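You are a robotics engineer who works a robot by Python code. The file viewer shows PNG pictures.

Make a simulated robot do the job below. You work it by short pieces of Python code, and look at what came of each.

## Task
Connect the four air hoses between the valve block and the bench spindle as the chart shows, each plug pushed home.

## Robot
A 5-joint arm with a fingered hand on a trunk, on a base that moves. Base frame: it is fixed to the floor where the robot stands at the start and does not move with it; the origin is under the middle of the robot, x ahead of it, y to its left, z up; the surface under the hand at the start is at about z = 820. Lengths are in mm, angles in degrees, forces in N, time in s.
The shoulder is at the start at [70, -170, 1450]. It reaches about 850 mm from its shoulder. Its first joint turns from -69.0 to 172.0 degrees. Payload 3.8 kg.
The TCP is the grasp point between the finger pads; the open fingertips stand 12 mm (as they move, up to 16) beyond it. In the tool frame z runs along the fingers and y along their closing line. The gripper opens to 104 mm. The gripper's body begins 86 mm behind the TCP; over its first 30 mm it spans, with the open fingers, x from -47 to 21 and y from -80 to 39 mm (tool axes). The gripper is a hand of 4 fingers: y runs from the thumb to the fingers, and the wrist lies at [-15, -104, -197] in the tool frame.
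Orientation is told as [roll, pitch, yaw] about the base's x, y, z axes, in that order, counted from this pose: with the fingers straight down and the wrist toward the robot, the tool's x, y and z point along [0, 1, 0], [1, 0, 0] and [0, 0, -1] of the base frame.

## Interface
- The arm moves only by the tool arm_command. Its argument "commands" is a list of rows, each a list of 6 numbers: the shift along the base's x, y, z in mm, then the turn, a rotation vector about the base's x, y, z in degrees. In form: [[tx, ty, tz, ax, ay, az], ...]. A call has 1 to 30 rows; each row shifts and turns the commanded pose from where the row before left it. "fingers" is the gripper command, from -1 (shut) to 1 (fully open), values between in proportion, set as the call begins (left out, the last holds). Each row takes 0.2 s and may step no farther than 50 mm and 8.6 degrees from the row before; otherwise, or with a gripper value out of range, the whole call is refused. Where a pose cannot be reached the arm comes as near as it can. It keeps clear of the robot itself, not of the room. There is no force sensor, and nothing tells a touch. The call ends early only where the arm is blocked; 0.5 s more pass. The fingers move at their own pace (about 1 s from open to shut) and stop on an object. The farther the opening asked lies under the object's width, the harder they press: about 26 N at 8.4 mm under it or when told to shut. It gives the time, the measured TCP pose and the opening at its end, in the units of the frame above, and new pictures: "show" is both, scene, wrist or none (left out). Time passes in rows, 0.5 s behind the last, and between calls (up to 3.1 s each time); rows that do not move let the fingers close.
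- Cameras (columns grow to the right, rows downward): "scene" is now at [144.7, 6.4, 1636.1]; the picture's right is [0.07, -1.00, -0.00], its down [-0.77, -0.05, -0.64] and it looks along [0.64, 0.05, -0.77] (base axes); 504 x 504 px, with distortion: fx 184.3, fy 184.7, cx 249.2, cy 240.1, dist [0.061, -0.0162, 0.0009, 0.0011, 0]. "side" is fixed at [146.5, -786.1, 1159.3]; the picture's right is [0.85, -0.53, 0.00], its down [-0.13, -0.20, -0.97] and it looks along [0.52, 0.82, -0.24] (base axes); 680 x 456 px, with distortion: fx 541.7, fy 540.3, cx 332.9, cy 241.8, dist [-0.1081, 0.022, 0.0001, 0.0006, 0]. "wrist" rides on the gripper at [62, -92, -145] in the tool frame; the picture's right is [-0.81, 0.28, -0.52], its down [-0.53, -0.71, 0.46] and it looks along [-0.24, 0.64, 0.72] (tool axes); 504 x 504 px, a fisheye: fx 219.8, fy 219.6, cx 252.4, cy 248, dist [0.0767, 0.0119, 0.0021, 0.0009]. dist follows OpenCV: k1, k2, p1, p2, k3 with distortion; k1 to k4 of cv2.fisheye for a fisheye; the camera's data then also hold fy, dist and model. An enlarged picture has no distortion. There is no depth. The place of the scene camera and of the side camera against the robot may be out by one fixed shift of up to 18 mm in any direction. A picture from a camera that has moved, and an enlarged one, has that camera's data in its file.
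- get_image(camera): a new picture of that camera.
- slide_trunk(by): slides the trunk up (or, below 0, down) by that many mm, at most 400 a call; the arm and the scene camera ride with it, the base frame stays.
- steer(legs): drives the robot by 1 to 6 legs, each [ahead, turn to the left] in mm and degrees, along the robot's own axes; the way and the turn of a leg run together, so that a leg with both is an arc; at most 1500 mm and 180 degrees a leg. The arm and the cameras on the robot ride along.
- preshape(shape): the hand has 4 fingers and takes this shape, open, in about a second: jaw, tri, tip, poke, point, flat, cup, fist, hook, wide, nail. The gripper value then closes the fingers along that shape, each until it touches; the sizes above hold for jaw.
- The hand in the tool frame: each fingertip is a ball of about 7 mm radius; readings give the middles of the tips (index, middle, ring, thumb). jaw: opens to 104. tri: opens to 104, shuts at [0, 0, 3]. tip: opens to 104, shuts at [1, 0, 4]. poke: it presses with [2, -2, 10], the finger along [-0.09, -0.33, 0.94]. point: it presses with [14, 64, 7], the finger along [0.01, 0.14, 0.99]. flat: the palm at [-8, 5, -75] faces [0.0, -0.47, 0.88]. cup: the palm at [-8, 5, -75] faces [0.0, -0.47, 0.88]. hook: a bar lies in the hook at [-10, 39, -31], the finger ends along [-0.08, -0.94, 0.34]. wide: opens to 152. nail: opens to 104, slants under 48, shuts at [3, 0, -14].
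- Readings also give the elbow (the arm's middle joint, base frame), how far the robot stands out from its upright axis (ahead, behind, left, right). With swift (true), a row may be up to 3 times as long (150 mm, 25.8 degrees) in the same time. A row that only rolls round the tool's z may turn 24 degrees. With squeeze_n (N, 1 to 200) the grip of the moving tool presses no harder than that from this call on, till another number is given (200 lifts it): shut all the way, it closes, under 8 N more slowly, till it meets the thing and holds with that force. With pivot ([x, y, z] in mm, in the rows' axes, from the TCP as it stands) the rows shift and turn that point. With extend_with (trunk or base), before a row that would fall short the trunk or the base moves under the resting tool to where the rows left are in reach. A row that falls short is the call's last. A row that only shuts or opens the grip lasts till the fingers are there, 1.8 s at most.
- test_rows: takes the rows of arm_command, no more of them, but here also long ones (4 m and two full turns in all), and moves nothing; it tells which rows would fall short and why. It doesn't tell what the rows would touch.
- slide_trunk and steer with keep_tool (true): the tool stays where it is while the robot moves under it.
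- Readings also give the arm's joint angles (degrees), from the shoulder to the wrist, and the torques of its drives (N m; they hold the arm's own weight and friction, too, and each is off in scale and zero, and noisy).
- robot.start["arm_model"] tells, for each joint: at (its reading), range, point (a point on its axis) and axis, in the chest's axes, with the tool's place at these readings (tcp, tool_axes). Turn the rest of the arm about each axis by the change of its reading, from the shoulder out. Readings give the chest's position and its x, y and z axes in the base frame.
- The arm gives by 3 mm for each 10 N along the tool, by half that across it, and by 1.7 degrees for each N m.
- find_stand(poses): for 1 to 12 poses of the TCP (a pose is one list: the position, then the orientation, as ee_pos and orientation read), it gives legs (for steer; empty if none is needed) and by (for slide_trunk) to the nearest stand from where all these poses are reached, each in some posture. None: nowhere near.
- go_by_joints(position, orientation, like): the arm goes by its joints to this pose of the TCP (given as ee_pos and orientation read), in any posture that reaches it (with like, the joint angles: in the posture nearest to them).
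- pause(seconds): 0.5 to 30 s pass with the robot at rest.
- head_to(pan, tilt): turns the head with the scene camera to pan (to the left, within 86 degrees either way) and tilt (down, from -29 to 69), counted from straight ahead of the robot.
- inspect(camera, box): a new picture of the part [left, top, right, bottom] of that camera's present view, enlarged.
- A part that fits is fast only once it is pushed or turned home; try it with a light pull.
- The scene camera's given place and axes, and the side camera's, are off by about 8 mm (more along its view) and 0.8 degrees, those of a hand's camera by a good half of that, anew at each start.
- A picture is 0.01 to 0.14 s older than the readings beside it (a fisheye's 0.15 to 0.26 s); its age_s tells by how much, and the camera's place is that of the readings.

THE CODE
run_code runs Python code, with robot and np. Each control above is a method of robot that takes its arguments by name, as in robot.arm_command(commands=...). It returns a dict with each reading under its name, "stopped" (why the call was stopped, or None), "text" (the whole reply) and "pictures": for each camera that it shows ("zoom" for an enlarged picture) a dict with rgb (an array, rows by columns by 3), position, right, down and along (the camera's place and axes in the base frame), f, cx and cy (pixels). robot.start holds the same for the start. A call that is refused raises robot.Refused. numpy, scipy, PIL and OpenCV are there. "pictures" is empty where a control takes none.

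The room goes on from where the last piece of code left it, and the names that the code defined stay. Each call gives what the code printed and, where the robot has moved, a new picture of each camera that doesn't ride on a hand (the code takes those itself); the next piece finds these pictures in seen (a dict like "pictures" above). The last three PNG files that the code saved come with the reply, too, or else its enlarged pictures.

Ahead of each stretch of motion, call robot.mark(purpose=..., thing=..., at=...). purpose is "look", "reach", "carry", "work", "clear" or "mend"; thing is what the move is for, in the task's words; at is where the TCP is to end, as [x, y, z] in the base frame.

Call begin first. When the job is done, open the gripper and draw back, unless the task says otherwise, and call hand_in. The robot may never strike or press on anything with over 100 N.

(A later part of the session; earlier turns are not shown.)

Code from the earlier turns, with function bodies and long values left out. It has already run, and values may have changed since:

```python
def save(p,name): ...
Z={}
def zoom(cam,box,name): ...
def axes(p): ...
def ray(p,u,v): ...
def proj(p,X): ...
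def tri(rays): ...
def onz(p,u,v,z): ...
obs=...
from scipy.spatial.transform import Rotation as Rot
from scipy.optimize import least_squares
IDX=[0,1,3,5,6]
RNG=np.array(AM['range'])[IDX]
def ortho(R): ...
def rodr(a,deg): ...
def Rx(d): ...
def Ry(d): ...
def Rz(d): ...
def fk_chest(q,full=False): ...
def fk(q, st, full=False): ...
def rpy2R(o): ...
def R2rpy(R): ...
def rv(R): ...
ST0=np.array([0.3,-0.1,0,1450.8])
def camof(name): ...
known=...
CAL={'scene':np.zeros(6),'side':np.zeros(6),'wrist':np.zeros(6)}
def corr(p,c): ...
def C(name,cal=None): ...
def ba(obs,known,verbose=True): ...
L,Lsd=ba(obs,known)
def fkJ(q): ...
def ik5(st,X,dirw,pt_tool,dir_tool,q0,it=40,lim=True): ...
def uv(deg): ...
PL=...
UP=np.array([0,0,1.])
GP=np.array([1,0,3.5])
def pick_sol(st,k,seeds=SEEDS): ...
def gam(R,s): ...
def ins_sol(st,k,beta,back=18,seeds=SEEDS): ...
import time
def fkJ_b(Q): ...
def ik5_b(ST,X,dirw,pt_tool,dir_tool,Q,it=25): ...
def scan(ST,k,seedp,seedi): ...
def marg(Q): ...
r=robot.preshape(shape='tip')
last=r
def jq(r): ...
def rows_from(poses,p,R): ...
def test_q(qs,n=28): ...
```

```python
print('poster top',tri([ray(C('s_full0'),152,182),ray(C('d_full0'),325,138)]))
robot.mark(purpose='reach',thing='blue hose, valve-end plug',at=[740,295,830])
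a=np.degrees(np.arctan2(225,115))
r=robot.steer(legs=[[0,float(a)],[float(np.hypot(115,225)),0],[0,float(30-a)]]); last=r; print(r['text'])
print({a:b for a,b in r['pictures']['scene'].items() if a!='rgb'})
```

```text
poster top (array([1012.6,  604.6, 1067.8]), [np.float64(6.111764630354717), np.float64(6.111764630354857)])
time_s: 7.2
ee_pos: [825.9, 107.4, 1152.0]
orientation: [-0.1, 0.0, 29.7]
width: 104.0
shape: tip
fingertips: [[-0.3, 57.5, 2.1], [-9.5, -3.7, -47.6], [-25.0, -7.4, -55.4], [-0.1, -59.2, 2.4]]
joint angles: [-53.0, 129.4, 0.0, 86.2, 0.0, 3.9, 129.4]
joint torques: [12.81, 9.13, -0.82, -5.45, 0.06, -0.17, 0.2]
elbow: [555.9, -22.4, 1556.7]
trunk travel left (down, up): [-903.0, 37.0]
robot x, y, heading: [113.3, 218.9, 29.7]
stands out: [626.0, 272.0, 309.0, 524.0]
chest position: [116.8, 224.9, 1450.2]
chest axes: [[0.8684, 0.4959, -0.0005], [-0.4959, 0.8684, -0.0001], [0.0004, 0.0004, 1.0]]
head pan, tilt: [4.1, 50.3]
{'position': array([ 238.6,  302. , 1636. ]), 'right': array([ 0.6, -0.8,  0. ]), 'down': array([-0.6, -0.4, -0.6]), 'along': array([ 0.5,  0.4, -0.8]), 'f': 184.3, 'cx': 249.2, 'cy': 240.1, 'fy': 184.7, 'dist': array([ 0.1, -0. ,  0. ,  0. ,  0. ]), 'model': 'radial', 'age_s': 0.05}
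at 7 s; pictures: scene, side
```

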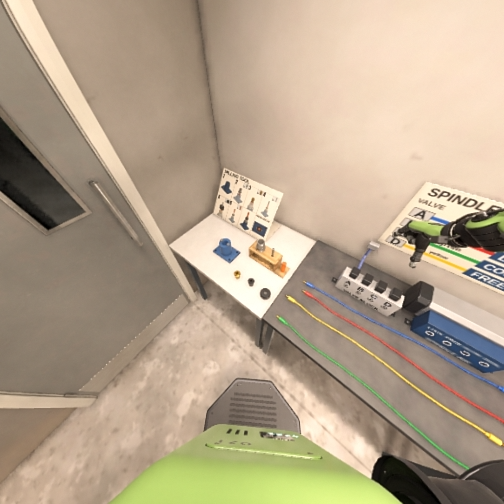

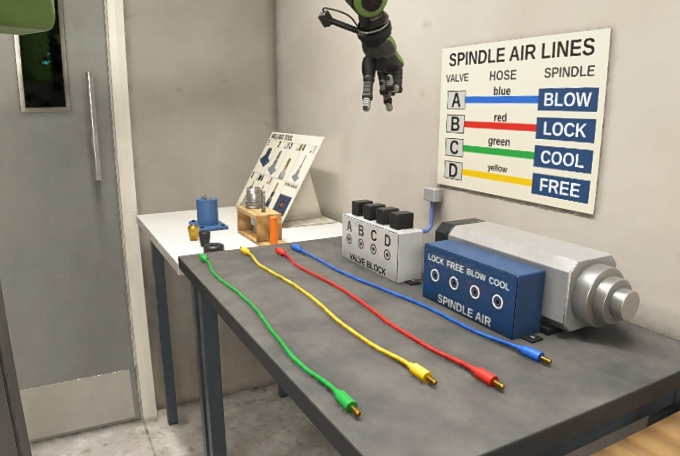

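```python
RD_={}
def zoomat(cam,X,half,name,ref=None):
    """enlarge round the projection of X (one or more points)"""
    p=robot.get_image(camera=cam)['pictures'][cam] if ref is None else ref
    uvs=proj(corr(p,CAL[cam]),X); c=(uvs.max(0)+uvs.min(0))/2
    H,W=p['rgb'].shape[:2]; hx=half; hy=half*H/W
    c=np.clip(c,[hx,hy],[W-hx,H-hy])
    r=robot.inspect(camera=cam,box=[int(round(c[0]-hx)),int(round(c[1]-hy)),int(round(c[0]+hx)),int(round(c[1]+hy))])
    z=r['pictures']['zoom']; Z[name]=z; RD_[name]=last; save(z,name+'.png'); print(name,r['text'][:12],z['f'],proj(C(name),X).round(1).tolist()); return z
def pose(r): return np.array(r['ee_pos']),rpy2R(r['orientation'])
def tips(r):
    p,R=pose(r); return np.array(r['fingertips'])@R.T+p
zoomat('side',tips(last)[[0,3]],56,'d_hand2');
zoomat('scene',[L[k] for k in 'ABCD'],42,'s_valve2');
zoomat('scene',[L[k] for k in ('gL','yL','rL','bL')],42,'s_plugL2');
```

```text
d_hand2 5.88 times;  3186.5 [[407.7, 230.5], [269.8, 230.4]]
s_valve2 6.15 times;  1133.1 [[143.8, 190.1], [213.4, 229.5], [287.3, 271.6], [364.1, 315.0]]
s_plugL2 6.08 times;  1120.1 [[173.0, 359.2], [227.9, 237.3], [328.6, 205.8], [336.4, 153.2]]
at 7 s; pictures: d_hand2.png, s_valve2.png, s_plugL2.png
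```

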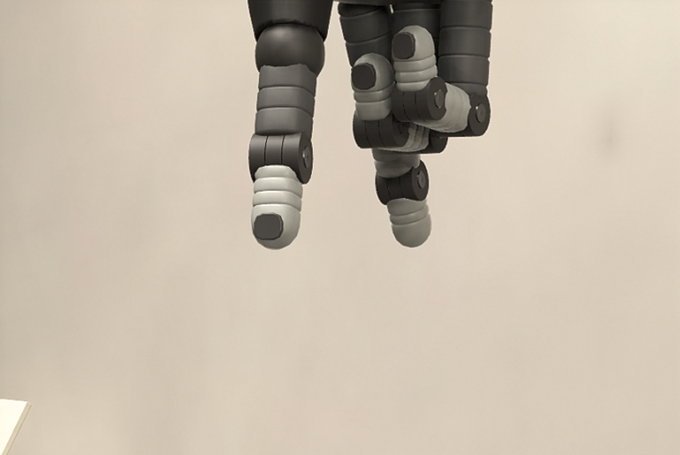

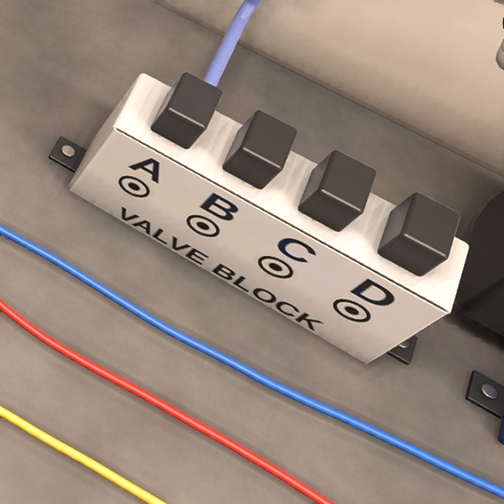

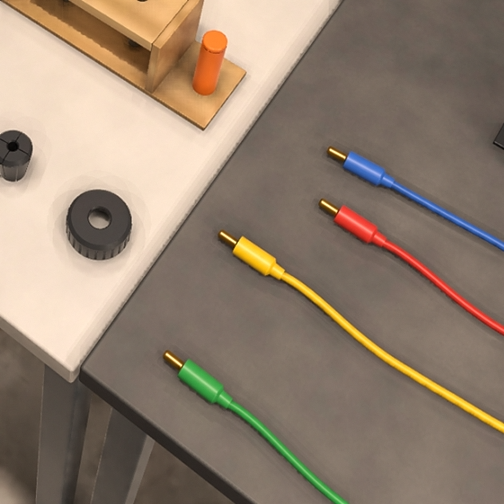

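```python
zoomat('scene',[L[k] for k in ('LOCK','COOL')],50,'s_spin2');
zoomat('scene',tips(last)[[0,3]],42,'s_hand2');
w=robot.get_image(camera='wrist')['pictures']['wrist']; Z['w_full2']=w; save(w,'c.png')
```

```text
s_spin2 5.31 times;  978.3 [[149.8, 176.9], [415.2, 327.6]]
s_hand2 6.16 times;  1135.5 [[204.2, 163.3], [303.0, 337.1]]
at 7 s; pictures: s_spin2.png, s_hand2.png, c.png
```

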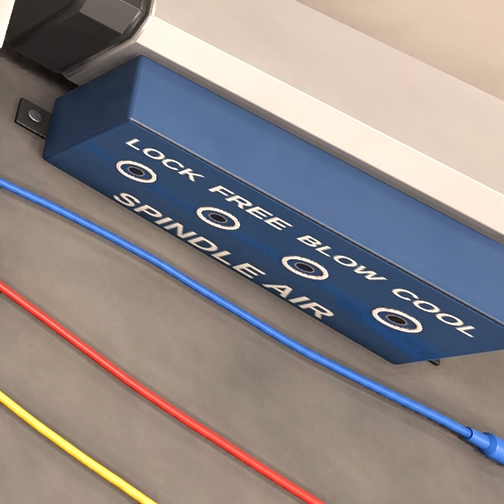

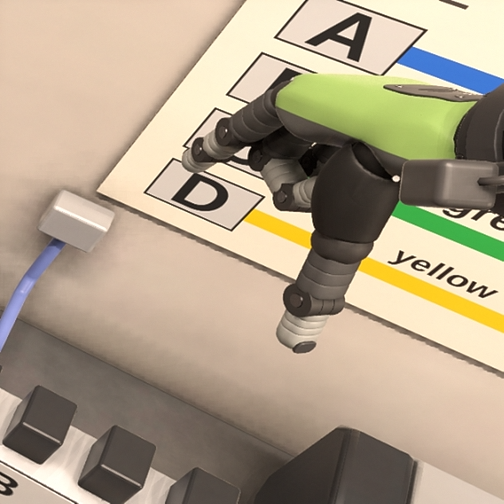

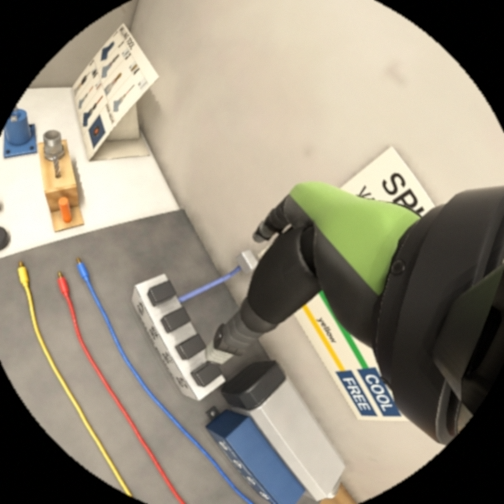

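```python
zoom('wrist',[10,245,100,335],'w2_plugs');
zoom('wrist',[120,265,260,425],'w2_valve');
```

```text
w2_plugs 2.58 times; it has an f, cx and cy of its own 567.3 952.1 86.4 (504, 504, 3)
w2_valve 2.28 times; it has an f, cx and cy of its own 501.9 444.3 -39.2 (504, 504, 3)
at 7 s; pictures: w2_plugs.png, w2_valve.png
```

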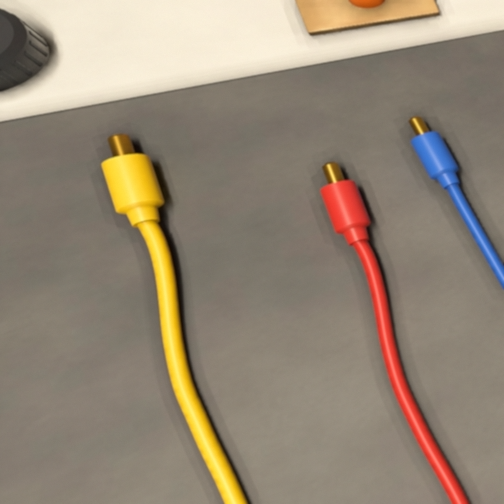

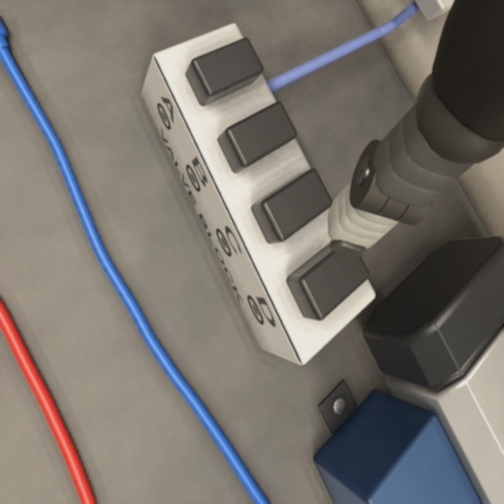

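```python
STAND={n:0 for n in Z if not n.endswith('2') and not n.startswith('w2')}
STAND['d_plugR2']=0
for n in Z: STAND.setdefault(n,1)
new={'A':[('s_valve2',133,186.5),('w2_valve',163.5,117.5)],'B':[('s_valve2',202.5,225),('w2_valve',194,178.5)],'C':[('s_valve2',275.5,267),('w2_valve',225,243)],'D':[('s_valve2',352,310.5),('w2_valve',256.5,310)],
'LOCK':[('s_spin2',136.5,171.5)],'FREE':[('s_spin2',218,218)],'BLOW':[('s_spin2',305,267.5)],'COOL':[('s_spin2',397,320.5)],
'gL':[('s_plugL2',166,354)],'yL':[('s_plugL2',220,234),('w2_plugs',119,137)],'rL':[('s_plugL2',320.5,202),('w2_plugs',330,164)],'bL':[('s_plugL2',328.5,150),('w2_plugs',415,119)],
'scr3':[('s_valve',445,256),('s_spin',52,256),('s_valve2',487,391),('s_spin2',35,115),('w2_valve',337.5,405.5)],
'scr4':[('s_valve',116,222),('s_valve2',66.5,150.5)],
'v_tl':[('s_valve2',113.5,126),('w2_valve',154,56)]}
for k,v in new.items(): obs.setdefault(k,[]); obs[k]+=v
f2=tips(last)
known+= [(f2[3],'d_hand2',275,224,2.5),(f2[0],'d_hand2',411,227,2.5),(f2[3],'s_hand2',298,331,3),(f2[0],'s_hand2',196,160,3)]
SHIFT={'scene':np.zeros(3)}; DRIFT={0:np.zeros(3),1:np.zeros(3)}; CUR=1; VIEWN={}
def drift_T(d,pt=np.array([600,0,0.])):
    R=Rz(d[2]); return R,pt-R@pt+np.array([d[0],d[1],0])
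def viewkey(n): return tuple(np.round(Z[n]['position'],1))
def C(name,cal=None,shift=None,drift=None,vn=None):
    cal=cal or CAL; shift=SHIFT['scene'] if shift is None else shift; drift=drift or DRIFT; vn=VIEWN if vn is None else vn
    cam=camof(name); c=cal[cam]
    if cam!='side' and viewkey(name) in vn: c=c+vn[viewkey(name)]
    q=corr(Z[name],c)
    if cam=='scene': q['position']=q['position']+shift
    if cam!='side':
        R,t=drift_T(drift.get(STAND.get(name,CUR),np.zeros(3)))
        q['position']=R@q['position']+t
        for a in ('right','down','along'): q[a]=R@q[a]
    return q
def ba(obs,known,verbose=True,dsd=(2,2,0.15)):
    global VIEWN
    ks=list(obs); X0=np.array([tri([ray(C(o[0]),o[1],o[2]) for o in obs[k]])[0] for k in ks])
    cams=['scene','side','wrist']; stands=[s for s in DRIFT if s!=CUR]
    names=sorted({o[0] for k in ks for o in obs[k]}|{o[1] for o in known})
    vks=sorted({viewkey(n) for n in names if camof(n)!='side'})
    n0=21+3*len(stands); n1=n0+6*len(vks)
    by={n:[(i,o[1],o[2],o[3] if len(o)>3 else (0.7 if k.isupper() or k.startswith('scr') else 2.5)) for i,k in enumerate(ks) for o in obs[k] if o[0]==n] for n in names}
    by={n:np.array(v) for n,v in by.items() if v}
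    def unpack(x):
        cal={c:x[6*i:6*i+6] for i,c in enumerate(cams)}; dr={s:x[21+3*i:24+3*i] for i,s in enumerate(stands)}; dr[CUR]=np.zeros(3)
        return cal,x[18:21],dr,{v:x[n0+6*i:n0+6*i+6] for i,v in enumerate(vks)},x[n1:].reshape(-1,3)
    def res(x):
        cal,sh,dr,vn,X=unpack(x); r=[]
        cc={n:C(n,cal,sh,dr,vn) for n in names}
        for n,a in by.items(): r+=list(((proj(cc[n],X[a[:,0].astype(int)])-a[:,1:3])/a[:,3:4]).ravel())
        for Xk,n,u,v,s in known:
            R,t=drift_T(dr[STAND.get(n,CUR)]); r+=list((proj(cc[n],R@Xk+t)[0]-[u,v])/s)
        r+=list(cal['scene']/[7,7,10,.6,.6,.6])+list(cal['side']/[9,9,11,.6,.6,.6])+list(cal['wrist']/[3.5,3.5,4.5,.35,.35,.35])+list(sh/7)
        for s in stands: r+=list(dr[s]/dsd)
        for v in vks: r+=list(vn[v]/[.25,.25,.25,.05,.05,.05])
        D=dict(zip(ks,X))
        zs=np.array([D[k][2] for k in ['A','B','C','D','LOCK','FREE','BLOW','COOL']]); r+=list((zs-zs.mean())/0.15)
        zs=np.array([D[k][2] for k in ['gR','yR','rR','bR','gL','yL','rL','bL']]); r+=list((zs-zs.mean())/0.7)
        for g in (['A','B','C','D'],['LOCK','FREE','BLOW','COOL']):
            P=np.array([D[k] for k in g]); r+=list(np.diff(P,2,axis=0).ravel()/0.1)
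        return np.array(r)
    x0=np.r_[np.concatenate([CAL[c] for c in cams]),SHIFT['scene'],np.ravel([DRIFT[s] for s in stands]),np.ravel([VIEWN.get(v,np.zeros(6)) for v in vks]),X0.ravel()]
    s=least_squares(res,x0,x_scale='jac',max_nfev=15)
    sd=np.sqrt(np.diag(np.linalg.inv(s.jac.T@s.jac)))
    cal,sh,dr,vn,X=unpack(s.x); CAL.update(cal); SHIFT['scene']=sh; DRIFT.update(dr); VIEWN=vn
    if verbose:
        for i,c in enumerate(cams): print(c,np.round(CAL[c],2).tolist(),sd[6*i:6*i+6])
        print('shift',sh,'drift',{k:np.round(v,2).tolist() for k,v in dr.items()},'rms',np.sqrt(np.mean(s.fun**2)),'max',np.abs(s.fun).max())
    return dict(zip(ks,X)),dict(zip(ks,sd[n1:].reshape(-1,3)))
t=time.time();L,Lsd=ba(obs,known);print(time.time()-t)
for k in L: print(k,L[k],Lsd[k],[(o[0],(proj(C(o[0]),L[k])[0]-o[1:3]).round(1).tolist()) for o in obs[k] if np.abs(proj(C(o[0]),L[k])[0]-o[1:3]).max()>1.2])
for Xk,n,u,v,s in known:
    R,t=drift_T(DRIFT[STAND[n]]);print(n,proj(C(n),R@Xk+t)[0]-[u,v])
```

```text
scene [-4.94, -4.22, 1.21, 0.5, -0.22, 0.49] [3.  4.3 4.8 0.2 0.2 0.1]
side [4.53, 8.92, 7.23, -0.27, 0.2, 0.03] [2.9 1.3 3.2 0.1 0.2 0.1]
wrist [8.18, 1.1, 1.68, -0.42, -0.05, -0.37] [0.9 1.  1.  0.2 0.2 0.1]
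shift [ 6.8 -0.9  2.2] drift {0: [0.0, 0.88, -0.01], 1: [0.0, 0.0, 0.0]} rms 0.4689395126025721 max 2.337339571580451
2.1251888275146484
A [798.4 168.2 869.4] [0.9 0.8 1. ] []
B [794.5 118.4 869.5] [0.9 0.7 1. ] []
C [790.7  68.6 869.5] [0.9 0.7 1. ] []
D [786.8  18.8 869.5] [0.9 0.7 1. ] []
LOCK [ 774.4 -130.5  869.5] [1.1 0.9 1. ] []
FREE [ 770.4 -180.3  869.5] [1.2 1.  1. ] []
BLOW [ 766.4 -230.1  869.5] [1.3 1.1 1. ] []
COOL [ 762.4 -279.9  869.5] [1.4 1.2 1. ] []
gR [ 454.  -362.   827.4] [1.8 1.8 1.4] []
yR [ 571.1 -355.4  827.4] [1.8 1.7 1.4] []
rR [ 630.8 -408.5  827.3] [1.9 1.7 1.3] []
bR [ 735.2 -398.8  827.5] [2.1 1.7 1.3] []
gL [526.6 363.5 827.6] [1.6 1.8 1.4] [('s_plugL2', [-1.3, 0.3])]
yL [628.8 371.4 827.3] [1.4 1.6 1.4] []
rL [694.4 318.3 827.2] [1.3 1.5 1.4] []
bL [739.2 330.4 827.2] [1.4 1.5 1.4] []
v_tl [802.8 201.7 918.4] [1.3 1.3 1.4] []
v_br [784.3 -16.8 821.6] [2.2 2.2 1.8] []
s_tr [ 761.  -313.5  918. ] [1.9 1.6 1.3] [('s_spin', [1.5, -2.2])]
s_tl [780.3 -96.  916.4] [1.8 1.6 1.4] [('s_spin', [3.9, -0.9]), ('d_spin', [0.1, 2.6]), ('w0_spin', [-1.4, -2.9])]
s_bl [779.2 -96.6 820.2] [2.2 2.  1.8] []
scr1 [812.  -31.5 825.8] [1.2 0.9 1.2] []
scr2 [ 787.6 -329.6  826.1] [1.6 1.3 1.2] []
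scr3 [807.6 -85.  826.9] [1.2 0.9 1.5] [('s_valve2', [1.4, -0.3])]
scr4 [830.1 213.5 827.5] [2.2 1.  2.7] []
d_hand0 [1.7 1.4]
d_hand0 [0.7 0.8]
d_hand0 [-1.9 -2.7]
d_hand0 [-0.1 -2.5]
s_hand0 [1.7 0.7]
s_hand0 [2.8 1.7]
w_hand0 [ 1.6 -3.8]
w_hand0 [1.  0.9]
d_hand2 [-0.8  2.6]
d_hand2 [ 0.6 -1. ]
s_hand2 [-3.2  2.5]
s_hand2 [1.9 0.4]
at 7 s; pictures: none, as the robot has not moved
```

```python
d_=L['A']-L['COOL']; NIN=uv(np.degrees(np.arctan2(d_[1],d_[0]))-90); LEFT=np.cross(UP,NIN); print(np.degrees(np.arctan2(NIN[1],NIN[0])))
for g in ('AD',('LOCK','COOL')): d_=L[g[0]]-L[g[1]]; print(np.degrees(np.arctan2(d_[1],d_[0]))-90,np.linalg.norm(d_)/3)
for k,(a,b) in dict(gL=((166,354),(231,404)),yL=((220,234),(283,275)),rL=((320.5,202),(385,243)),bL=((328.5,150),(392,184))).items():
    t=onz(C('s_plugL2'),*a,827.5);r=onz(C('s_plugL2'),*b,827.5);d=t-r;print(k,t,np.linalg.norm(d).round(1),np.degrees(np.arctan2(d[1],d[0])).round(1))
    PL[k]=(np.r_[L[k][:2],828],PL[k][1])
TZ=820.
def stand(r):
    c=r['chest position'];ax=np.array(r['chest axes']);return np.array([c[0],c[1],np.degrees(np.arctan2(ax[0,1],ax[0,0])),c[2]])
# hand as spheres in the tool frame
def hand_spheres(w=30):
    h=w/2+7.5
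    return np.array([[0,-h,3,8],[0,h,3,7.5],[0,-h-5,-18,11],[2,h+5,-16,9],[4,h+12,-42,9],[5,-h-8,-50,12],[8,-35,-75,20],
      [-10,2,-26,8],[-9,-4,-45,8],[-27,3,-34,8],[-25,-7,-52,8],[-13,30,-32,9],[-32,32,-37,9],[-32,32,-65,10],
      [-25,5,-95,24],[5,10,-95,22],[-25,-35,-115,26],[0,-40,-115,26],[-15,-70,-152,42],[62,-92,-145,25],[-15,-104,-197,48]],float)
def env_dist(P):
    P=np.atleast_2d(P);q=P-L['A'];u=q@NIN;v=q@LEFT;z=P[:,2];c=np.c_[u,v,z]
    B={'valve':([0,-186,800],[62,36,919]),'sol':([3,-168,900],[52,18,950]),'spin':([0,-486,800],[62,-262,919]),'body':([58,-640,800],[175,-225,962]),
       'wall':([195,-2000,0],[400,2000,2500]),'table':([-345,-660,760],[200,1000,TZ]),'rack':([-60,245,800],[70,470,950])}
    out={}
    for k,(a,b) in B.items():
        d=np.maximum(np.array(a)-c,c-np.array(b));out[k]=np.linalg.norm(np.maximum(d,0),axis=1)+np.minimum(d.max(1),0)
    return out
def clearance(poses,w=30):
    S=hand_spheres(w);best={}
    for i,(p,R) in enumerate(poses):
        for k,d in env_dist(S[:,:3]@R.T+p).items():
            d=d-S[:,3];j=d.argmin()
            if k not in best or d[j]<best[k][0]: best[k]=(round(float(d[j]),1),i,int(j))
    return {k:v for k,v in best.items() if v[0]<60}
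def resample(qs,st,vmax=38,wmax=7,acc=0.45,n_min=2):
    """dense joint path -> rows' joint values with eased ends"""
    qs=np.array(qs);ps=[fk(q,st) for q in qs]
    ds=np.array([max(np.linalg.norm(b[0]-a[0])/vmax,np.linalg.norm(rv(b[1]@a[1].T))/wmax,np.abs(qb-qa).max()/(wmax*1.15),1e-6) for a,b,qa,qb in zip(ps,ps[1:],qs,qs[1:])])
    s=np.r_[0,np.cumsum(ds)];n=n_min
    while True:
        v=np.minimum(1,np.minimum(acc*(np.arange(n)+0.7),acc*(n-np.arange(n)-0.3)))
        if v.sum()>=s[-1]: break
        n+=1
    t=np.cumsum(v)/v.sum()*s[-1]
    return np.array([np.interp(t,s,qs[:,j]) for j in range(5)]).T
def jline(a,b,n=40): return [np.array(a)+(np.array(b)-np.array(a))*i/n for i in range(n+1)]
ST=stand(last);print(ST,fk(jq(last),ST)[0],last['ee_pos'])
GRIP=33.
def pick_q(k,dz,q0,st=None,gp=None):
    tip,yaw=PL[k];s=1 if k[1]=='L' else -1
    q,n=ik5(ST if st is None else st,np.array(tip)-GRIP*uv(yaw)+UP*dz,uv(yaw-90*s),GP if gp is None else gp,np.array([0,1.,0]),q0); assert n<0.05,n
    return q
qpre=pick_q('bL',55,[18,7,55,-31,35]);print(qpre)
path=resample(jline(jq(last),qpre),ST);ps=[fk(q,ST) for q in path];print(len(path))
for q,(p,R) in zip(path,ps): print(q,p,R2rpy(R))
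print(clearance(ps,104))
```

```text
-4.582789492068584
-4.437053929984728 49.943622779032815
-4.55675313570606 49.954234088307835
gL [527.4 362.8 827.5] 53.4 84.6
yL [628.3 370.8 827.5] 53.1 86.8
rL [694.2 317.7 827.5] 53.7 85.7
bL [738.9 330.1 827.5] 52.8 89.8
[ 116.8  224.9   29.7 1450.2] [ 826.   107.5 1153.3] [825.9, 107.4, 1152.0]
[ 13.7   9.4  70.6 -46.6  34.9]
24
[-52.  127.6  86.    3.2 128. ] [ 831.7   98.1 1157.5] [-0.3 -1.5 29. ]
[-49.6 123.3  85.4   1.3 124.6] [ 844.2   74.3 1166.7] [-1.2 -5.3 27.1]
[-46.2 117.2  84.6  -1.2 119.8] [ 857.4   40.8 1176. ] [ -2.3 -10.   24.2]
[-42.6 110.7  83.8  -4.  114.7] [ 866.6    5.  1180.7] [ -3.2 -14.6  20.8]
[-38.6 103.6  82.8  -7.  109.1] [ 871.2  -31.8 1179. ] [ -3.9 -18.8  16.8]
[-34.3  95.8  81.8 -10.2 103. ] [ 870.7  -67.1 1168.6] [ -4.2 -22.3  12.2]
[-30.   87.9  80.8 -13.6  96.7] [ 865.4  -95.6 1149.3] [ -3.9 -24.7   7.2]
[-25.6  80.1  79.8 -16.9  90.5] [ 856.5 -114.2 1121.7] [ -3.2 -25.9   2.3]
[-21.2  72.2  78.8 -20.2  84.4] [ 845.4 -121.1 1087.9] [ -2.1 -25.8  -2.3]
[-17.3  65.1  77.8 -23.2  78.7] [ 834.3 -115.8 1053. ] [ -1.  -24.7  -6. ]
[-13.7  58.7  77.  -25.9  73.7] [ 824.1 -101.2 1020.4] [  0.1 -22.9  -8.7]
[-10.6  53.   76.3 -28.3  69.2] [815.  -80.  991.3] [  1.1 -20.9 -10.5]
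[ -7.7  47.8  75.6 -30.5  65.1] [806.9 -54.1 965.8] [  2.  -18.6 -11.5]
[ -5.   43.   75.  -32.5  61.4] [799.6 -24.8 944.1] [  3.  -16.4 -12. ]
[ -2.5  38.6  74.4 -34.3  57.9] [792.8   6.9 925.9] [  3.9 -14.1 -12. ]
[ -0.2  34.4  73.8 -36.1  54.6] [786.4  40.3 911. ] [  4.8 -11.9 -11.6]
[  2.   30.4  73.3 -37.8  51.5] [780.1  75.2 899.2] [  5.7  -9.8 -10.8]
[  4.1  26.7  72.8 -39.3  48.5] [773.9 110.7 890.5] [ 6.7 -7.8 -9.7]
[  6.1  23.   72.4 -40.9  45.6] [767.7 146.9 884.6] [ 7.7 -6.  -8.3]
[  8.   19.6  71.9 -42.3  42.9] [761.2 183.4 881.2] [ 8.8 -4.2 -6.6]
[  9.9  16.2  71.5 -43.8  40.2] [754.5 220.  880.4] [10.  -2.7 -4.7]
[ 11.7  12.9  71.  -45.2  37.6] [747.4 256.5 882. ] [11.1 -1.3 -2.6]
[ 13.1  10.4  70.7 -46.2  35.7] [741.6 284.2 884.7] [12.1 -0.4 -0.9]
[ 13.7   9.4  70.6 -46.6  34.9] [739.2 295.7 886.2] [12.5  0.  -0.1]
{'valve': (-38.0, 18, 1), 'sol': (-23.4, 18, 4), 'spin': (47.8, 11, 0), 'body': (12.5, 12, 1), 'wall': (42.7, 5, 1), 'table': (45.9, 19, 0)}
at 7 s; pictures: none, as the robot has not moved
```

```python
from scipy.optimize import minimize
def bez(c,n=40):
    c=np.array(c);m=len(c)-1;t=np.linspace(0,1,n+1)[:,None]
    from math import comb
    return sum(comb(m,i)*t**i*(1-t)**(m-i)*c[i] for i in range(m+1))
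def fk_b(Q,st):
    p,R,pts,_=fkJ_b(np.array(Q));B=Rz(st[2]);o=np.array([st[0],st[1],st[3]]);return p@B.T+o,B@R,pts@B.T+o
def opt_path(qa,qb,st,w=40,clr=50,wrot=1.0,nc=3,zmin=None):
    S=hand_spheres(w);lin=np.array([qa+(qb-qa)*(i+1)/(nc+1) for i in range(nc)])
    def clr_of(p,R):
        P=(np.einsum('nij,kj->nki',R,S[:,:3])+p[:,None]).reshape(-1,3)
        return (np.min(list(env_dist(P).values()),0).reshape(len(p),-1)-S[:,3]).min(1)
    n=30;pe,Re,_=fk_b([qa,qb],st);ce=clr_of(pe,Re);t=np.linspace(0,1,n+1)
    def res(x):
        Q=bez([qa,*(lin+x.reshape(nc,5)),qb],n);p,R,_=fk_b(Q,st)
        need=np.minimum(clr,np.minimum(ce[0]+0.5*np.linalg.norm(p-pe[0],axis=1),ce[1]+0.5*np.linalg.norm(p-pe[1],axis=1)))
        dR=Rot.from_matrix(R[1:]@R[:-1].transpose(0,2,1)).as_rotvec(degrees=True)
        return np.r_[np.diff(p,axis=0).ravel(),wrot*2*dR.ravel(),1.2*np.diff(Q,axis=0).ravel(),3*np.maximum(0,need-clr_of(p,R)),
                     5*np.maximum(0,RNG[:,0]+3-Q).ravel(),5*np.maximum(0,Q-RNG[:,1]+3).ravel(),5*np.maximum(0,np.minimum(min(qa[1],qb[1]),0)-Q[:,1])]
    s=least_squares(res,np.zeros(nc*5),max_nfev=60)
    return bez([qa,*(lin+s.x.reshape(nc,5)),qb],60)
dense=opt_path(jq(last),qpre,ST,clr=70)
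path=resample(dense,ST,vmax=42,wmax=7.5);ps=[fk(q,ST) for q in path];print(len(path))
for q,(p,R) in zip(path,ps): print(q,p,R2rpy(R))
print(clearance(ps,60))
rows=rows_from(ps,*fk(jq(last),ST));print(robot.test_rows(commands=rows)['text'])
```

```text
19
[-51.2 126.8  88.7   2.  127.5] [ 818.9  105.  1153.6] [ 0.9 -1.4 29.5]
[-47.3 120.5  93.7  -1.7 123. ] [ 803.2  100.5 1152.9] [ 2.9 -4.6 28.8]
[-43.  112.3  98.6  -5.6 117.1] [ 786.    97.7 1149.7] [ 5.5 -8.7 27.6]
[-39.2 104.1 102.3  -8.6 111.2] [ 771.9   97.9 1144.6] [  7.9 -12.5  26.2]
[-35.8  95.8 105.  -11.2 105.2] [ 760.5  100.5 1137.9] [ 10.1 -16.1  24.4]
[-32.6  87.6 107.  -13.5  99.1] [ 751.4  105.2 1129.7] [ 12.2 -19.5  22.4]
[-29.6  79.4 108.3 -15.5  92.8] [ 744.3  111.5 1120. ] [ 14.1 -22.5  20. ]
[-26.8  71.2 109.1 -17.5  86.4] [ 738.8  119.7 1108.7] [ 15.8 -25.   17.4]
[-23.9  62.9 109.3 -19.5  79.9] [ 734.6  129.9 1095.5] [ 17.3 -27.   14.5]
[-21.1  54.7 109.1 -21.6  73.1] [ 731.2  142.3 1080.1] [ 18.4 -28.2  11.6]
[-18.1  46.5 108.2 -23.9  66.1] [ 728.5  157.6 1062.3] [ 19.1 -28.6   8.8]
[-14.9  38.2 106.6 -26.6  58.9] [ 726.   176.7 1041.6] [ 19.3 -27.8   6.4]
[-11.3  30.  104.1 -29.9  51.4] [ 723.5  200.8 1017.3] [ 18.9 -25.8   4.6]
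[ -7.   22.3 100.3 -33.7  44.2] [721.3 229.5 989.8] [ 17.8 -22.2   3.7]
[ -2.4  16.2  95.1 -37.7  38.3] [720.1 258.4 962. ] [ 16.3 -17.4   3.7]
[  3.2  11.7  87.7 -41.9  34.2] [722.1 283.9 932.5] [ 14.7 -11.1   3.8]
[  8.6   9.7  79.5 -44.9  33.3] [728.6 296.  907.6] [13.4 -5.3  2.7]
[ 12.2   9.4  73.2 -46.3  34.3] [735.8 296.9 892. ] [12.7 -1.4  0.9]
[ 13.7   9.4  70.6 -46.6  34.9] [739.2 295.7 886.2] [12.5  0.  -0.1]
{'valve': (50.1, 18, 13), 'table': (55.3, 18, 0)}
every row is in reach
fingertips at the last pose, as now bent (base frame): [[797.0, 294.0, 884.0], [736.0, 275.0, 930.0], [731.0, 258.0, 934.0], [679.0, 295.0, 884.0]]
at 7 s; pictures: scene, side
```

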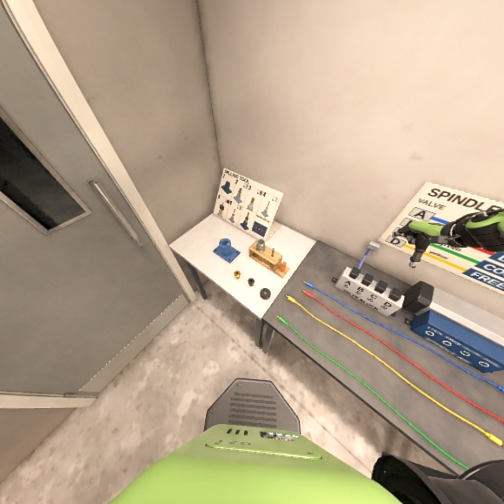

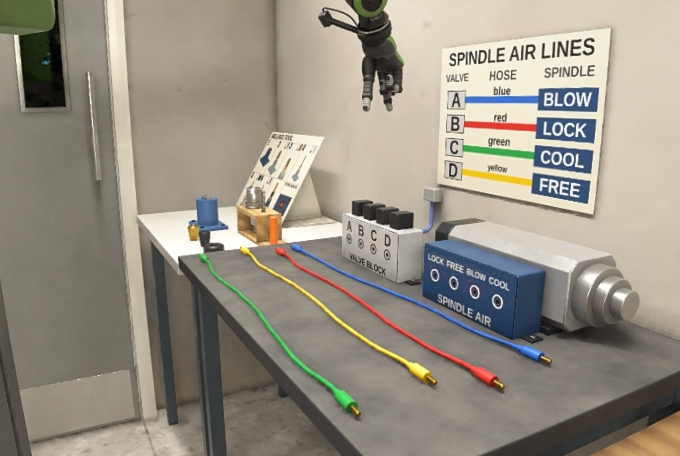

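```python
LOG=[]
def fval(w): return -1+2*w/104
def run(path,q_from=None,fingers=None,extra=0,**kw):
    global last,QC
    qa=QC if q_from is None else q_from
    rows=rows_from([fk(q,ST) for q in path],*fk(qa,ST))+[[0.]*6]*extra
    args=dict(commands=rows,**kw)
    if fingers is not None: args['fingers']=float(fingers)
    r=robot.arm_command(**args);last=r
    if len(path): QC=np.array(path[-1])
    pm,Rm=pose(r);pc,Rc=fk(QC,ST);LOG.append((QC.copy(),r))
    print('t',r['time_s'],'stopped',r['stopped'],'ee',r['ee_pos'],r['orientation'],'w',r['width'],'meas-cmd',pm-pc,np.round(rv(Rm@Rc.T),2).tolist(),'dq',jq(r)-QC,'chest',r['chest position'])
    print('  tips',r['fingertips'][0],r['fingertips'][3],'torq',np.array(r['joint torques'])[IDX])
    extra_keys=[k for k in r if k not in robot.start]
    if extra_keys: print({k:r[k] for k in extra_keys})
    return r
QC=jq(last)
robot.mark(purpose='reach',thing='blue hose, valve-end plug',at=[739,297,831])
r=run(path,fingers=fval(31))
```

```text
t 11.5 stopped None ee [738.0, 294.5, 885.9] [12.6, 0.0, -0.2] w 31.8 meas-cmd [-1.2 -1.2 -0.3] [0.14, -0.0, -0.1] dq [-0.2  0.1  0.2  0.   0.2] chest [115.7, 224.0, 1451.1]
  tips [0.0, 22.6, 3.7] [0.6, -23.7, 3.2] torq [10.5  4.6  4.6  0.8  0.2]
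{"joints allow a turn about the tool's z of": [0.0, 0.0]}
at 11 s; pictures: scene, side
```

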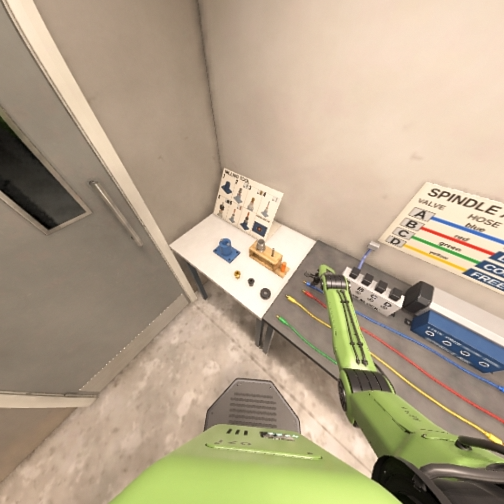

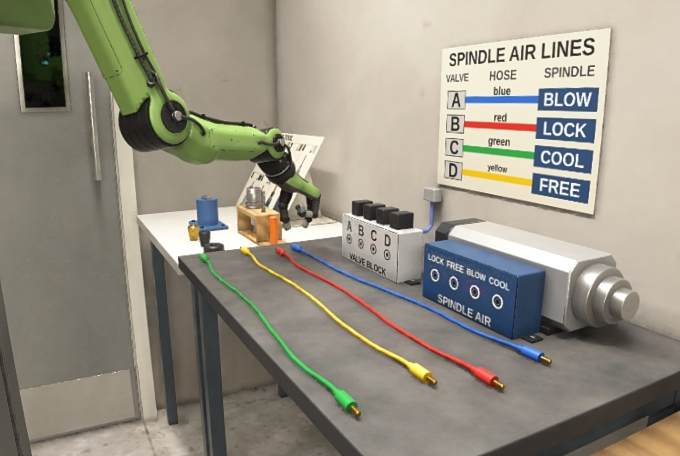

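```python
X=[*tips(last)[[0,3]],L['bL']]
zoomat('side',X,56,'d_p3'); zoomat('scene',X,42,'s_p3')
w=robot.get_image(camera='wrist')['pictures']['wrist']; Z['w_full3']=w; save(w,'c.png')
```

```text
d_p3 6.04 times;  3271.5 [[397.6, 162.1], [290.4, 173.9], [308.4, 288.2]]
s_p3 6.08 times;  1121.2 [[286.6, 235.5], [263.0, 281.3], [216.2, 268.1]]
at 11 s; pictures: d_p3.png, s_p3.png, c.png
```

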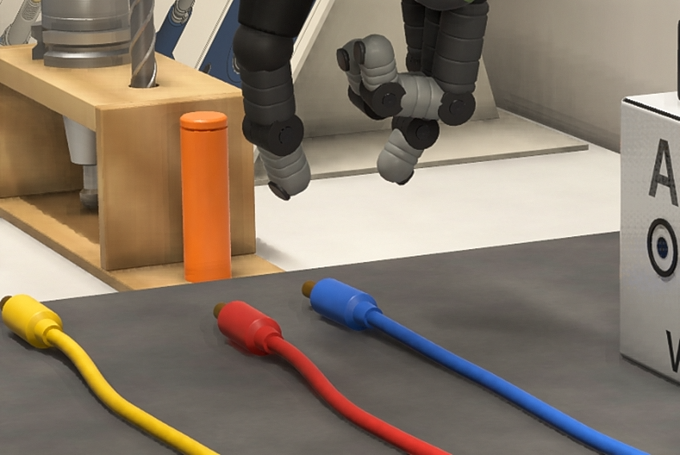

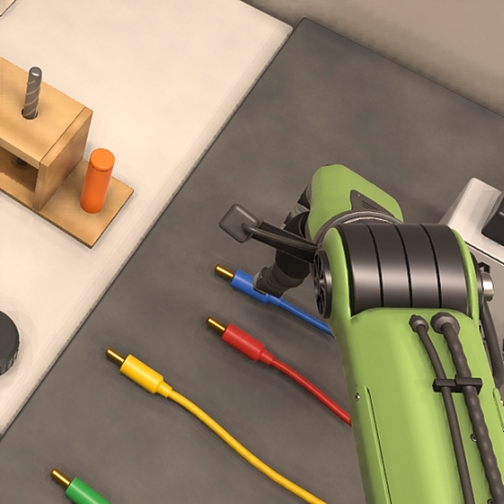

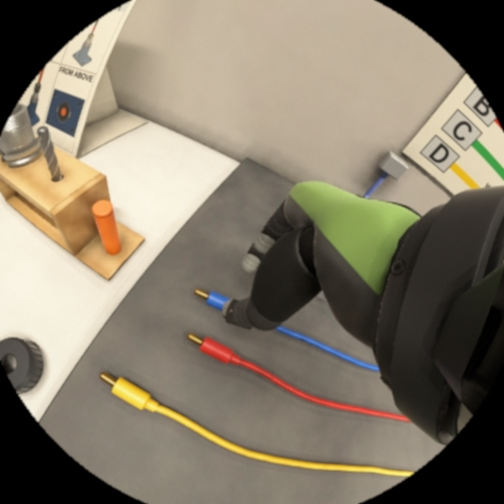

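```python
zoom('wrist',[185,245,275,335],'w3_plug');RD_['w3_plug']=last
zoom('wrist',[90,315,250,425],'w3_plugs');
print(proj(C('w3_plug'),[L['bL'],*tips(last)[[0,3]]]),proj(C('w3_plugs'),[L['rL'],L['yL']]))
```

```text
w3_plug 5.24 times; it has an f, cx and cy of its own 1152.1 378.8 15.9 (504, 504, 3)
w3_plugs 2.20 times; it has an f, cx and cy of its own 482.6 509.2 -101.5 (504, 504, 3)
[[ 66.1 263.8]
 [355.9 113.9]
 [259.3 359.7]] [[355.7 110.7]
 [ 89.  258.9]]
at 11 s; pictures: w3_plug.png, w3_plugs.png
```

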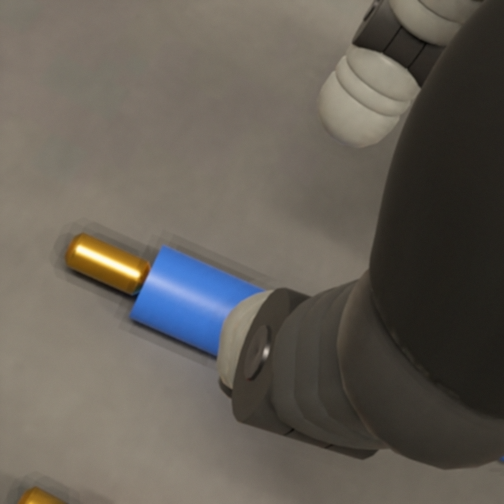

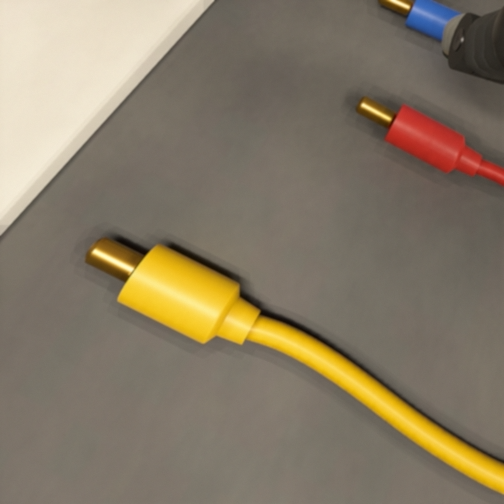

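```python
obs['bL']+=[('w3_plug',69,248,3.5),('s_p3',216,268,1.5)];obs['rL']+=[('w3_plugs',359,105),('s_p3',208.5,320,1.5)];obs['yL']+=[('w3_plugs',91,251,3),('s_p3',107.5,350.5,1.5)];obs['gL']+=[('s_p3',54,471,1.5)]
f3=tips(last)
known+=[(f3[0],'w3_plug',361,104,3),(f3[3],'d_p3',291,177,2),(f3[0],'d_p3',396,165,2)]
L,Lsd=ba(obs,known)
def report(keys=None,th=1.2):
    for k in (keys or L): print(k,L[k],Lsd[k],[(o[0],(proj(C(o[0]),L[k])[0]-o[1:3]).round(1).tolist()) for o in obs[k] if np.abs(proj(C(o[0]),L[k])[0]-o[1:3]).max()>th])
report()
for Xk,n,u,v,s in known:
    R,t=drift_T(DRIFT[STAND.get(n,CUR)]);print(n,proj(C(n),R@Xk+t)[0]-[u,v])
```

```text
scene [-4.9, -5.17, 2.77, 0.51, -0.16, 0.57] [2.8 4.2 4.7 0.1 0.1 0.1]
side [2.97, 8.3, 9.79, -0.26, 0.28, 0.08] [2.5 1.1 1.9 0.1 0.1 0.1]
wrist [7.37, 2.48, 1.58, -0.35, 0.07, -0.25] [0.6 0.7 0.9 0.1 0.1 0.1]
shift [ 6.3 -1.   2.3] drift {0: [-0.4, 2.44, -0.02], 1: [0.0, 0.0, 0.0]} rms 0.4799840454923674 max 2.1055979042840467
A [798.3 168.2 870.3] [0.6 0.6 0.5] []
B [794.4 118.5 870.3] [0.6 0.5 0.5] []
C [790.4  68.8 870.3] [0.6 0.5 0.5] []
D [786.5  19.1 870.3] [0.7 0.6 0.5] []
LOCK [ 773.8 -129.9  870.3] [1.  0.7 0.5] []
FREE [ 769.7 -179.6  870.3] [1.1 0.7 0.5] []
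BLOW [ 765.6 -229.3  870.3] [1.2 0.8 0.5] []
COOL [ 761.6 -279.   870.3] [1.3 0.9 0.5] []
gR [ 453.7 -360.4  828.3] [1.6 1.4 0.9] []
yR [ 570.6 -354.   828.3] [1.7 1.3 0.9] []
rR [ 630.  -407.1  828.3] [1.8 1.3 0.9] []
bR [ 734.1 -397.6  828.4] [2.  1.3 0.9] []
gL [528.  363.7 828.5] [0.9 1.2 0.9] [('d_plugL', [1.4, 0.8])]
yL [629.8 371.7 828.2] [0.7 0.9 0.9] [('s_plugL2', [-0.6, -1.4])]
rL [695.1 318.1 828.1] [0.7 0.8 0.9] []
bL [740.2 330.9 828.1] [0.7 0.7 0.9] [('w3_plug', [0.4, 2.6])]
v_tl [802.8 201.6 919.2] [1.1 1.1 1.2] []
v_br [784.  -16.4 822.5] [2.1 2.1 1.5] []
s_tr [ 760.  -312.5  918.6] [1.9 1.3 1.1] [('s_spin', [1.6, -2.1])]
s_tl [779.7 -95.5 917.1] [1.7 1.5 1.3] [('s_spin', [3.9, -0.9]), ('d_spin', [0.0, 2.6]), ('w0_spin', [-1.2, -3.0])]
s_bl [778.7 -96.  821.1] [2.2 2.  1.5] []
scr1 [811.6 -31.1 826.7] [1.  0.8 0.7] []
scr2 [ 786.6 -328.7  827. ] [1.5 1.  0.7] []
scr3 [807.2 -84.5 827.6] [1.1 0.8 1.2] [('s_valve2', [1.2, -0.3])]
scr4 [830.2 213.4 828.3] [2.  0.7 2.5] []
d_hand0 [1.4 1.5]
d_hand0 [0.7 0.8]
d_hand0 [-1.7 -2.7]
d_hand0 [ 0.3 -2.6]
s_hand0 [1.6 0.6]
s_hand0 [2.3 1.5]
w_hand0 [ 3.2 -6.2]
w_hand0 [ 1.6 -0.7]
d_hand2 [-0.5  3.2]
d_hand2 [ 0.7 -0.5]
s_hand2 [-3.1  2.8]
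s_hand2 [1.4 0.5]
w3_plug [-1.9  1.8]
d_p3 [-1.6 -0.7]
d_p3 [ 0.7 -0.7]
at 11 s; pictures: none, as the robot has not moved
```

```python
GP=np.array([0.3,-0.5,3.5])
for k in ('gL','yL','rL','bL'): PL[k]=(np.r_[L[k][:2],828.2],PL[k][1])
def offs():
    pm,Rm=pose(last);pc,Rc=fk(QC,ST);return pm-pc,Rm@Rc.T
def pick_path(k,z0,z1,q0,n=12,corr_=True):
    tip,yaw=PL[k];s=1 if k[1]=='L' else -1;dp,dR=offs() if corr_ else (np.zeros(3),np.eye(3));out=[];q=q0
    for z in np.linspace(z0,z1,n):
        q,e=ik5(ST,np.array(tip)-GRIP*uv(yaw)+UP*z-dp,dR.T@uv(yaw-90*s),GP,np.array([0,1.,0]),q);assert e<0.05,e;out.append(q)
    return out
path=resample([QC]+pick_path('bL',45,0.3,QC),ST,vmax=16)
print(clearance([fk(q,ST) for q in path],31),len(path))
r=run(path);print(tips(last)[[0,3]])
zoomat('side',[L['bL']],56,'d_p4');zoom('wrist',[185,245,275,335],'w4_plug');
```

```text
{'valve': (45.0, 5, 13), 'table': (1.2, 5, 0)} 6
t 13.0 stopped None ee [740.4, 297.6, 832.0] [13.3, 0.1, 0.3] w 31.8 meas-cmd [-1.4 -0.3 -0.1] [-0.14, 0.1, 0.3] dq [ 0.1  0.   0.1 -0.2 -0.3] chest [115.7, 224.0, 1451.1]
  tips [0.0, 22.6, 3.7] [0.6, -23.7, 3.2] torq [11.8  3.3  3.5  0.9  0.1]
{"joints allow a turn about the tool's z of": [0.0, 0.0]}
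[[763.  298.6 828.4]
 [716.7 298.8 829.1]]
d_p4 6.03 times;  3267.6 [[339.3, 227.1]]
w4_plug 5.24 times; it has an f, cx and cy of its own 1152.1 378.8 15.9 (504, 504, 3)
at 13 s; pictures: scene, side, d_p4.png, w4_plug.png
```

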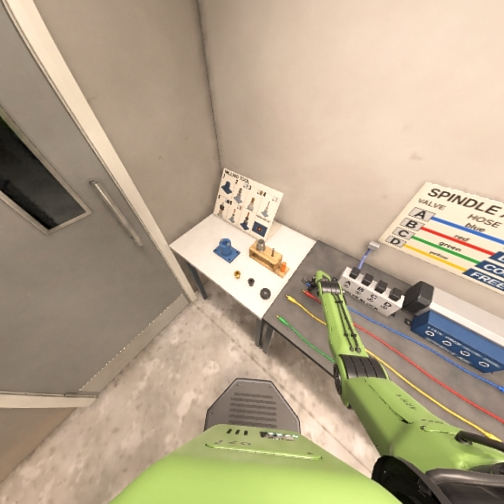

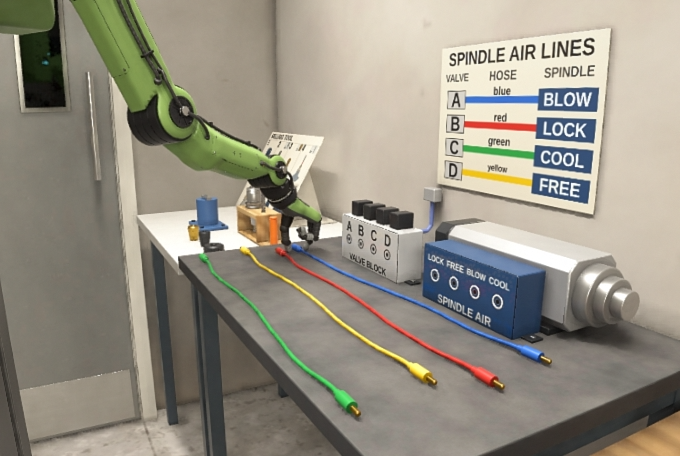

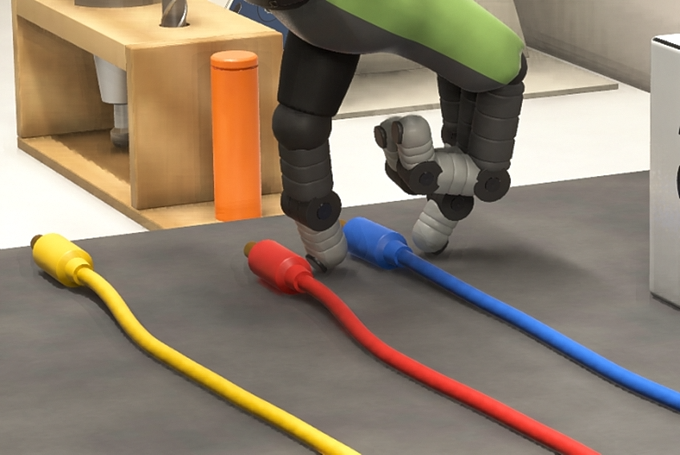

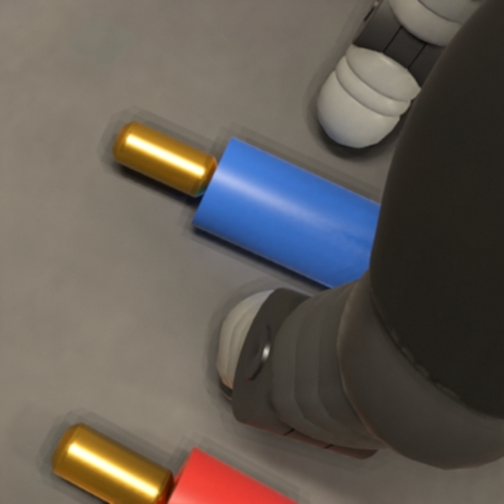

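```python
robot.mark(purpose='reach',thing='blue hose, valve-end plug',at=[740,298,832])
r=run([],fingers=-1,extra=1);print(tips(last)[[0,3]])
zoomat('side',[L['bL']],56,'d_p5');zoom('wrist',[185,245,275,335],'w5_plug');
```

```text
t 13.7 stopped None ee [740.5, 297.5, 832.1] [13.3, 0.1, 0.2] w 18.4 meas-cmd [-1.3 -0.4 -0. ] [-0.14, 0.1, 0.2] dq [ 0.1  0.   0.1 -0.2 -0.3] chest [115.6, 223.9, 1451.1]
  tips [0.4, 13.8, 3.9] [-0.1, -18.4, 3.0] torq [11.1  4.3  3.7  0.8  0.1]
{"joints allow a turn about the tool's z of": [0.0, 0.0]}
[[754.3 298.8 828.4]
 [722.1 298.  829.2]]
d_p5 6.03 times;  3267.6 [[339.3, 227.1]]
w5_plug 5.24 times; it has an f, cx and cy of its own 1152.1 378.8 15.9 (504, 504, 3)
at 14 s; pictures: scene, side, d_p5.png, w5_plug.png
```

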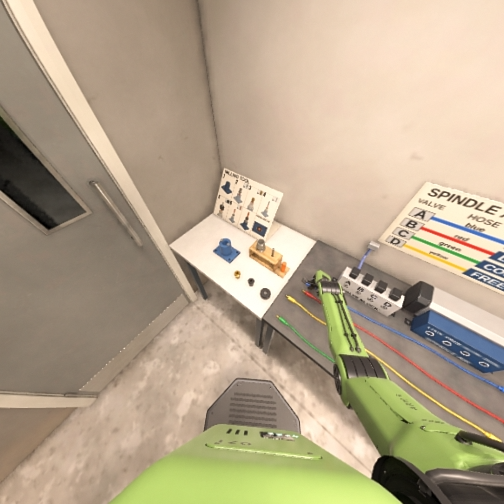

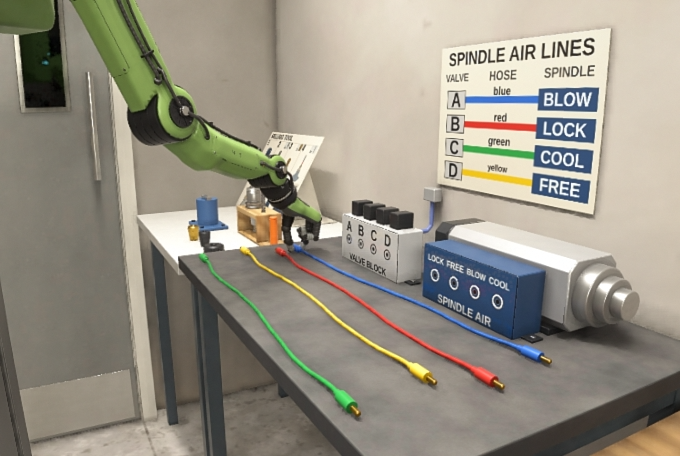

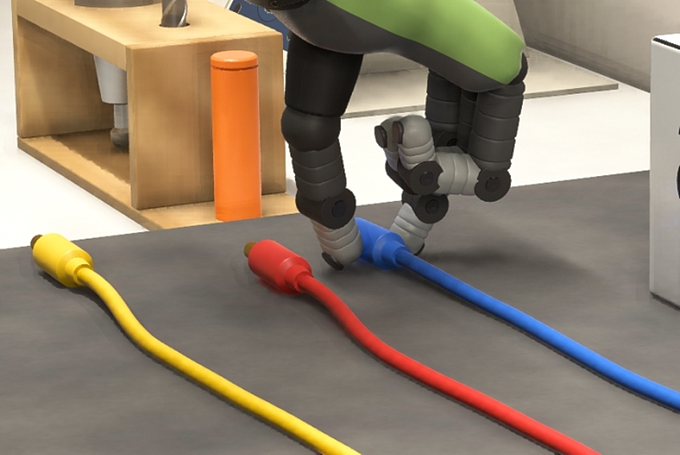

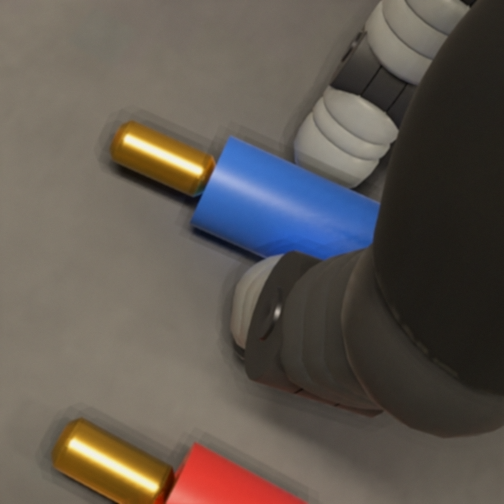

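```python
r=robot.pause(seconds=0.5);last=r;print(r['text'])
print(robot.get_image(camera='wrist').keys())
zoom('wrist',[195,255,265,325],'w5b');
zoomat('scene',[L['bL']],42,'s_p5');
```

```text
time_s: 14.5
ee_pos: [740.3, 297.2, 831.9]
orientation: [13.2, 0.1, 0.2]
width: 10.1
shape: tip
fingertips: [[1.5, 7.6, 3.8], [-9.1, -3.2, -49.7], [-25.4, -6.2, -58.0], [-0.2, -15.7, 1.6]]
joint angles: [17.8, 8.4, 0.0, 53.1, 0.0, -32.9, 34.2]
joint torques: [11.19, 3.61, -0.78, 4.01, 0.06, 0.79, 0.16]
elbow: [397.9, 134.1, 1139.0]
trunk travel left (down, up): [-903.0, 37.0]
robot x, y, heading: [113.3, 218.9, 29.8]
stands out: [612.0, 272.0, 309.0, 319.0]
chest position: [115.6, 223.9, 1451.1]
chest axes: [[0.8681, 0.4965, 0.0], [-0.4965, 0.8681, 0.0001], [0.0, -0.0001, 1.0]]
head pan, tilt: [4.1, 50.3]
dict_keys(['stopped', 'text', 'taken', 'pictures'])
w5b 6.81 times; it has an f, cx and cy of its own 1496.9 413.2 -48.3 (504, 504, 3)
s_p5 6.09 times;  1122.4 [[251.0, 261.1]]
at 14 s; pictures: scene, side, w5b.png, s_p5.png
```

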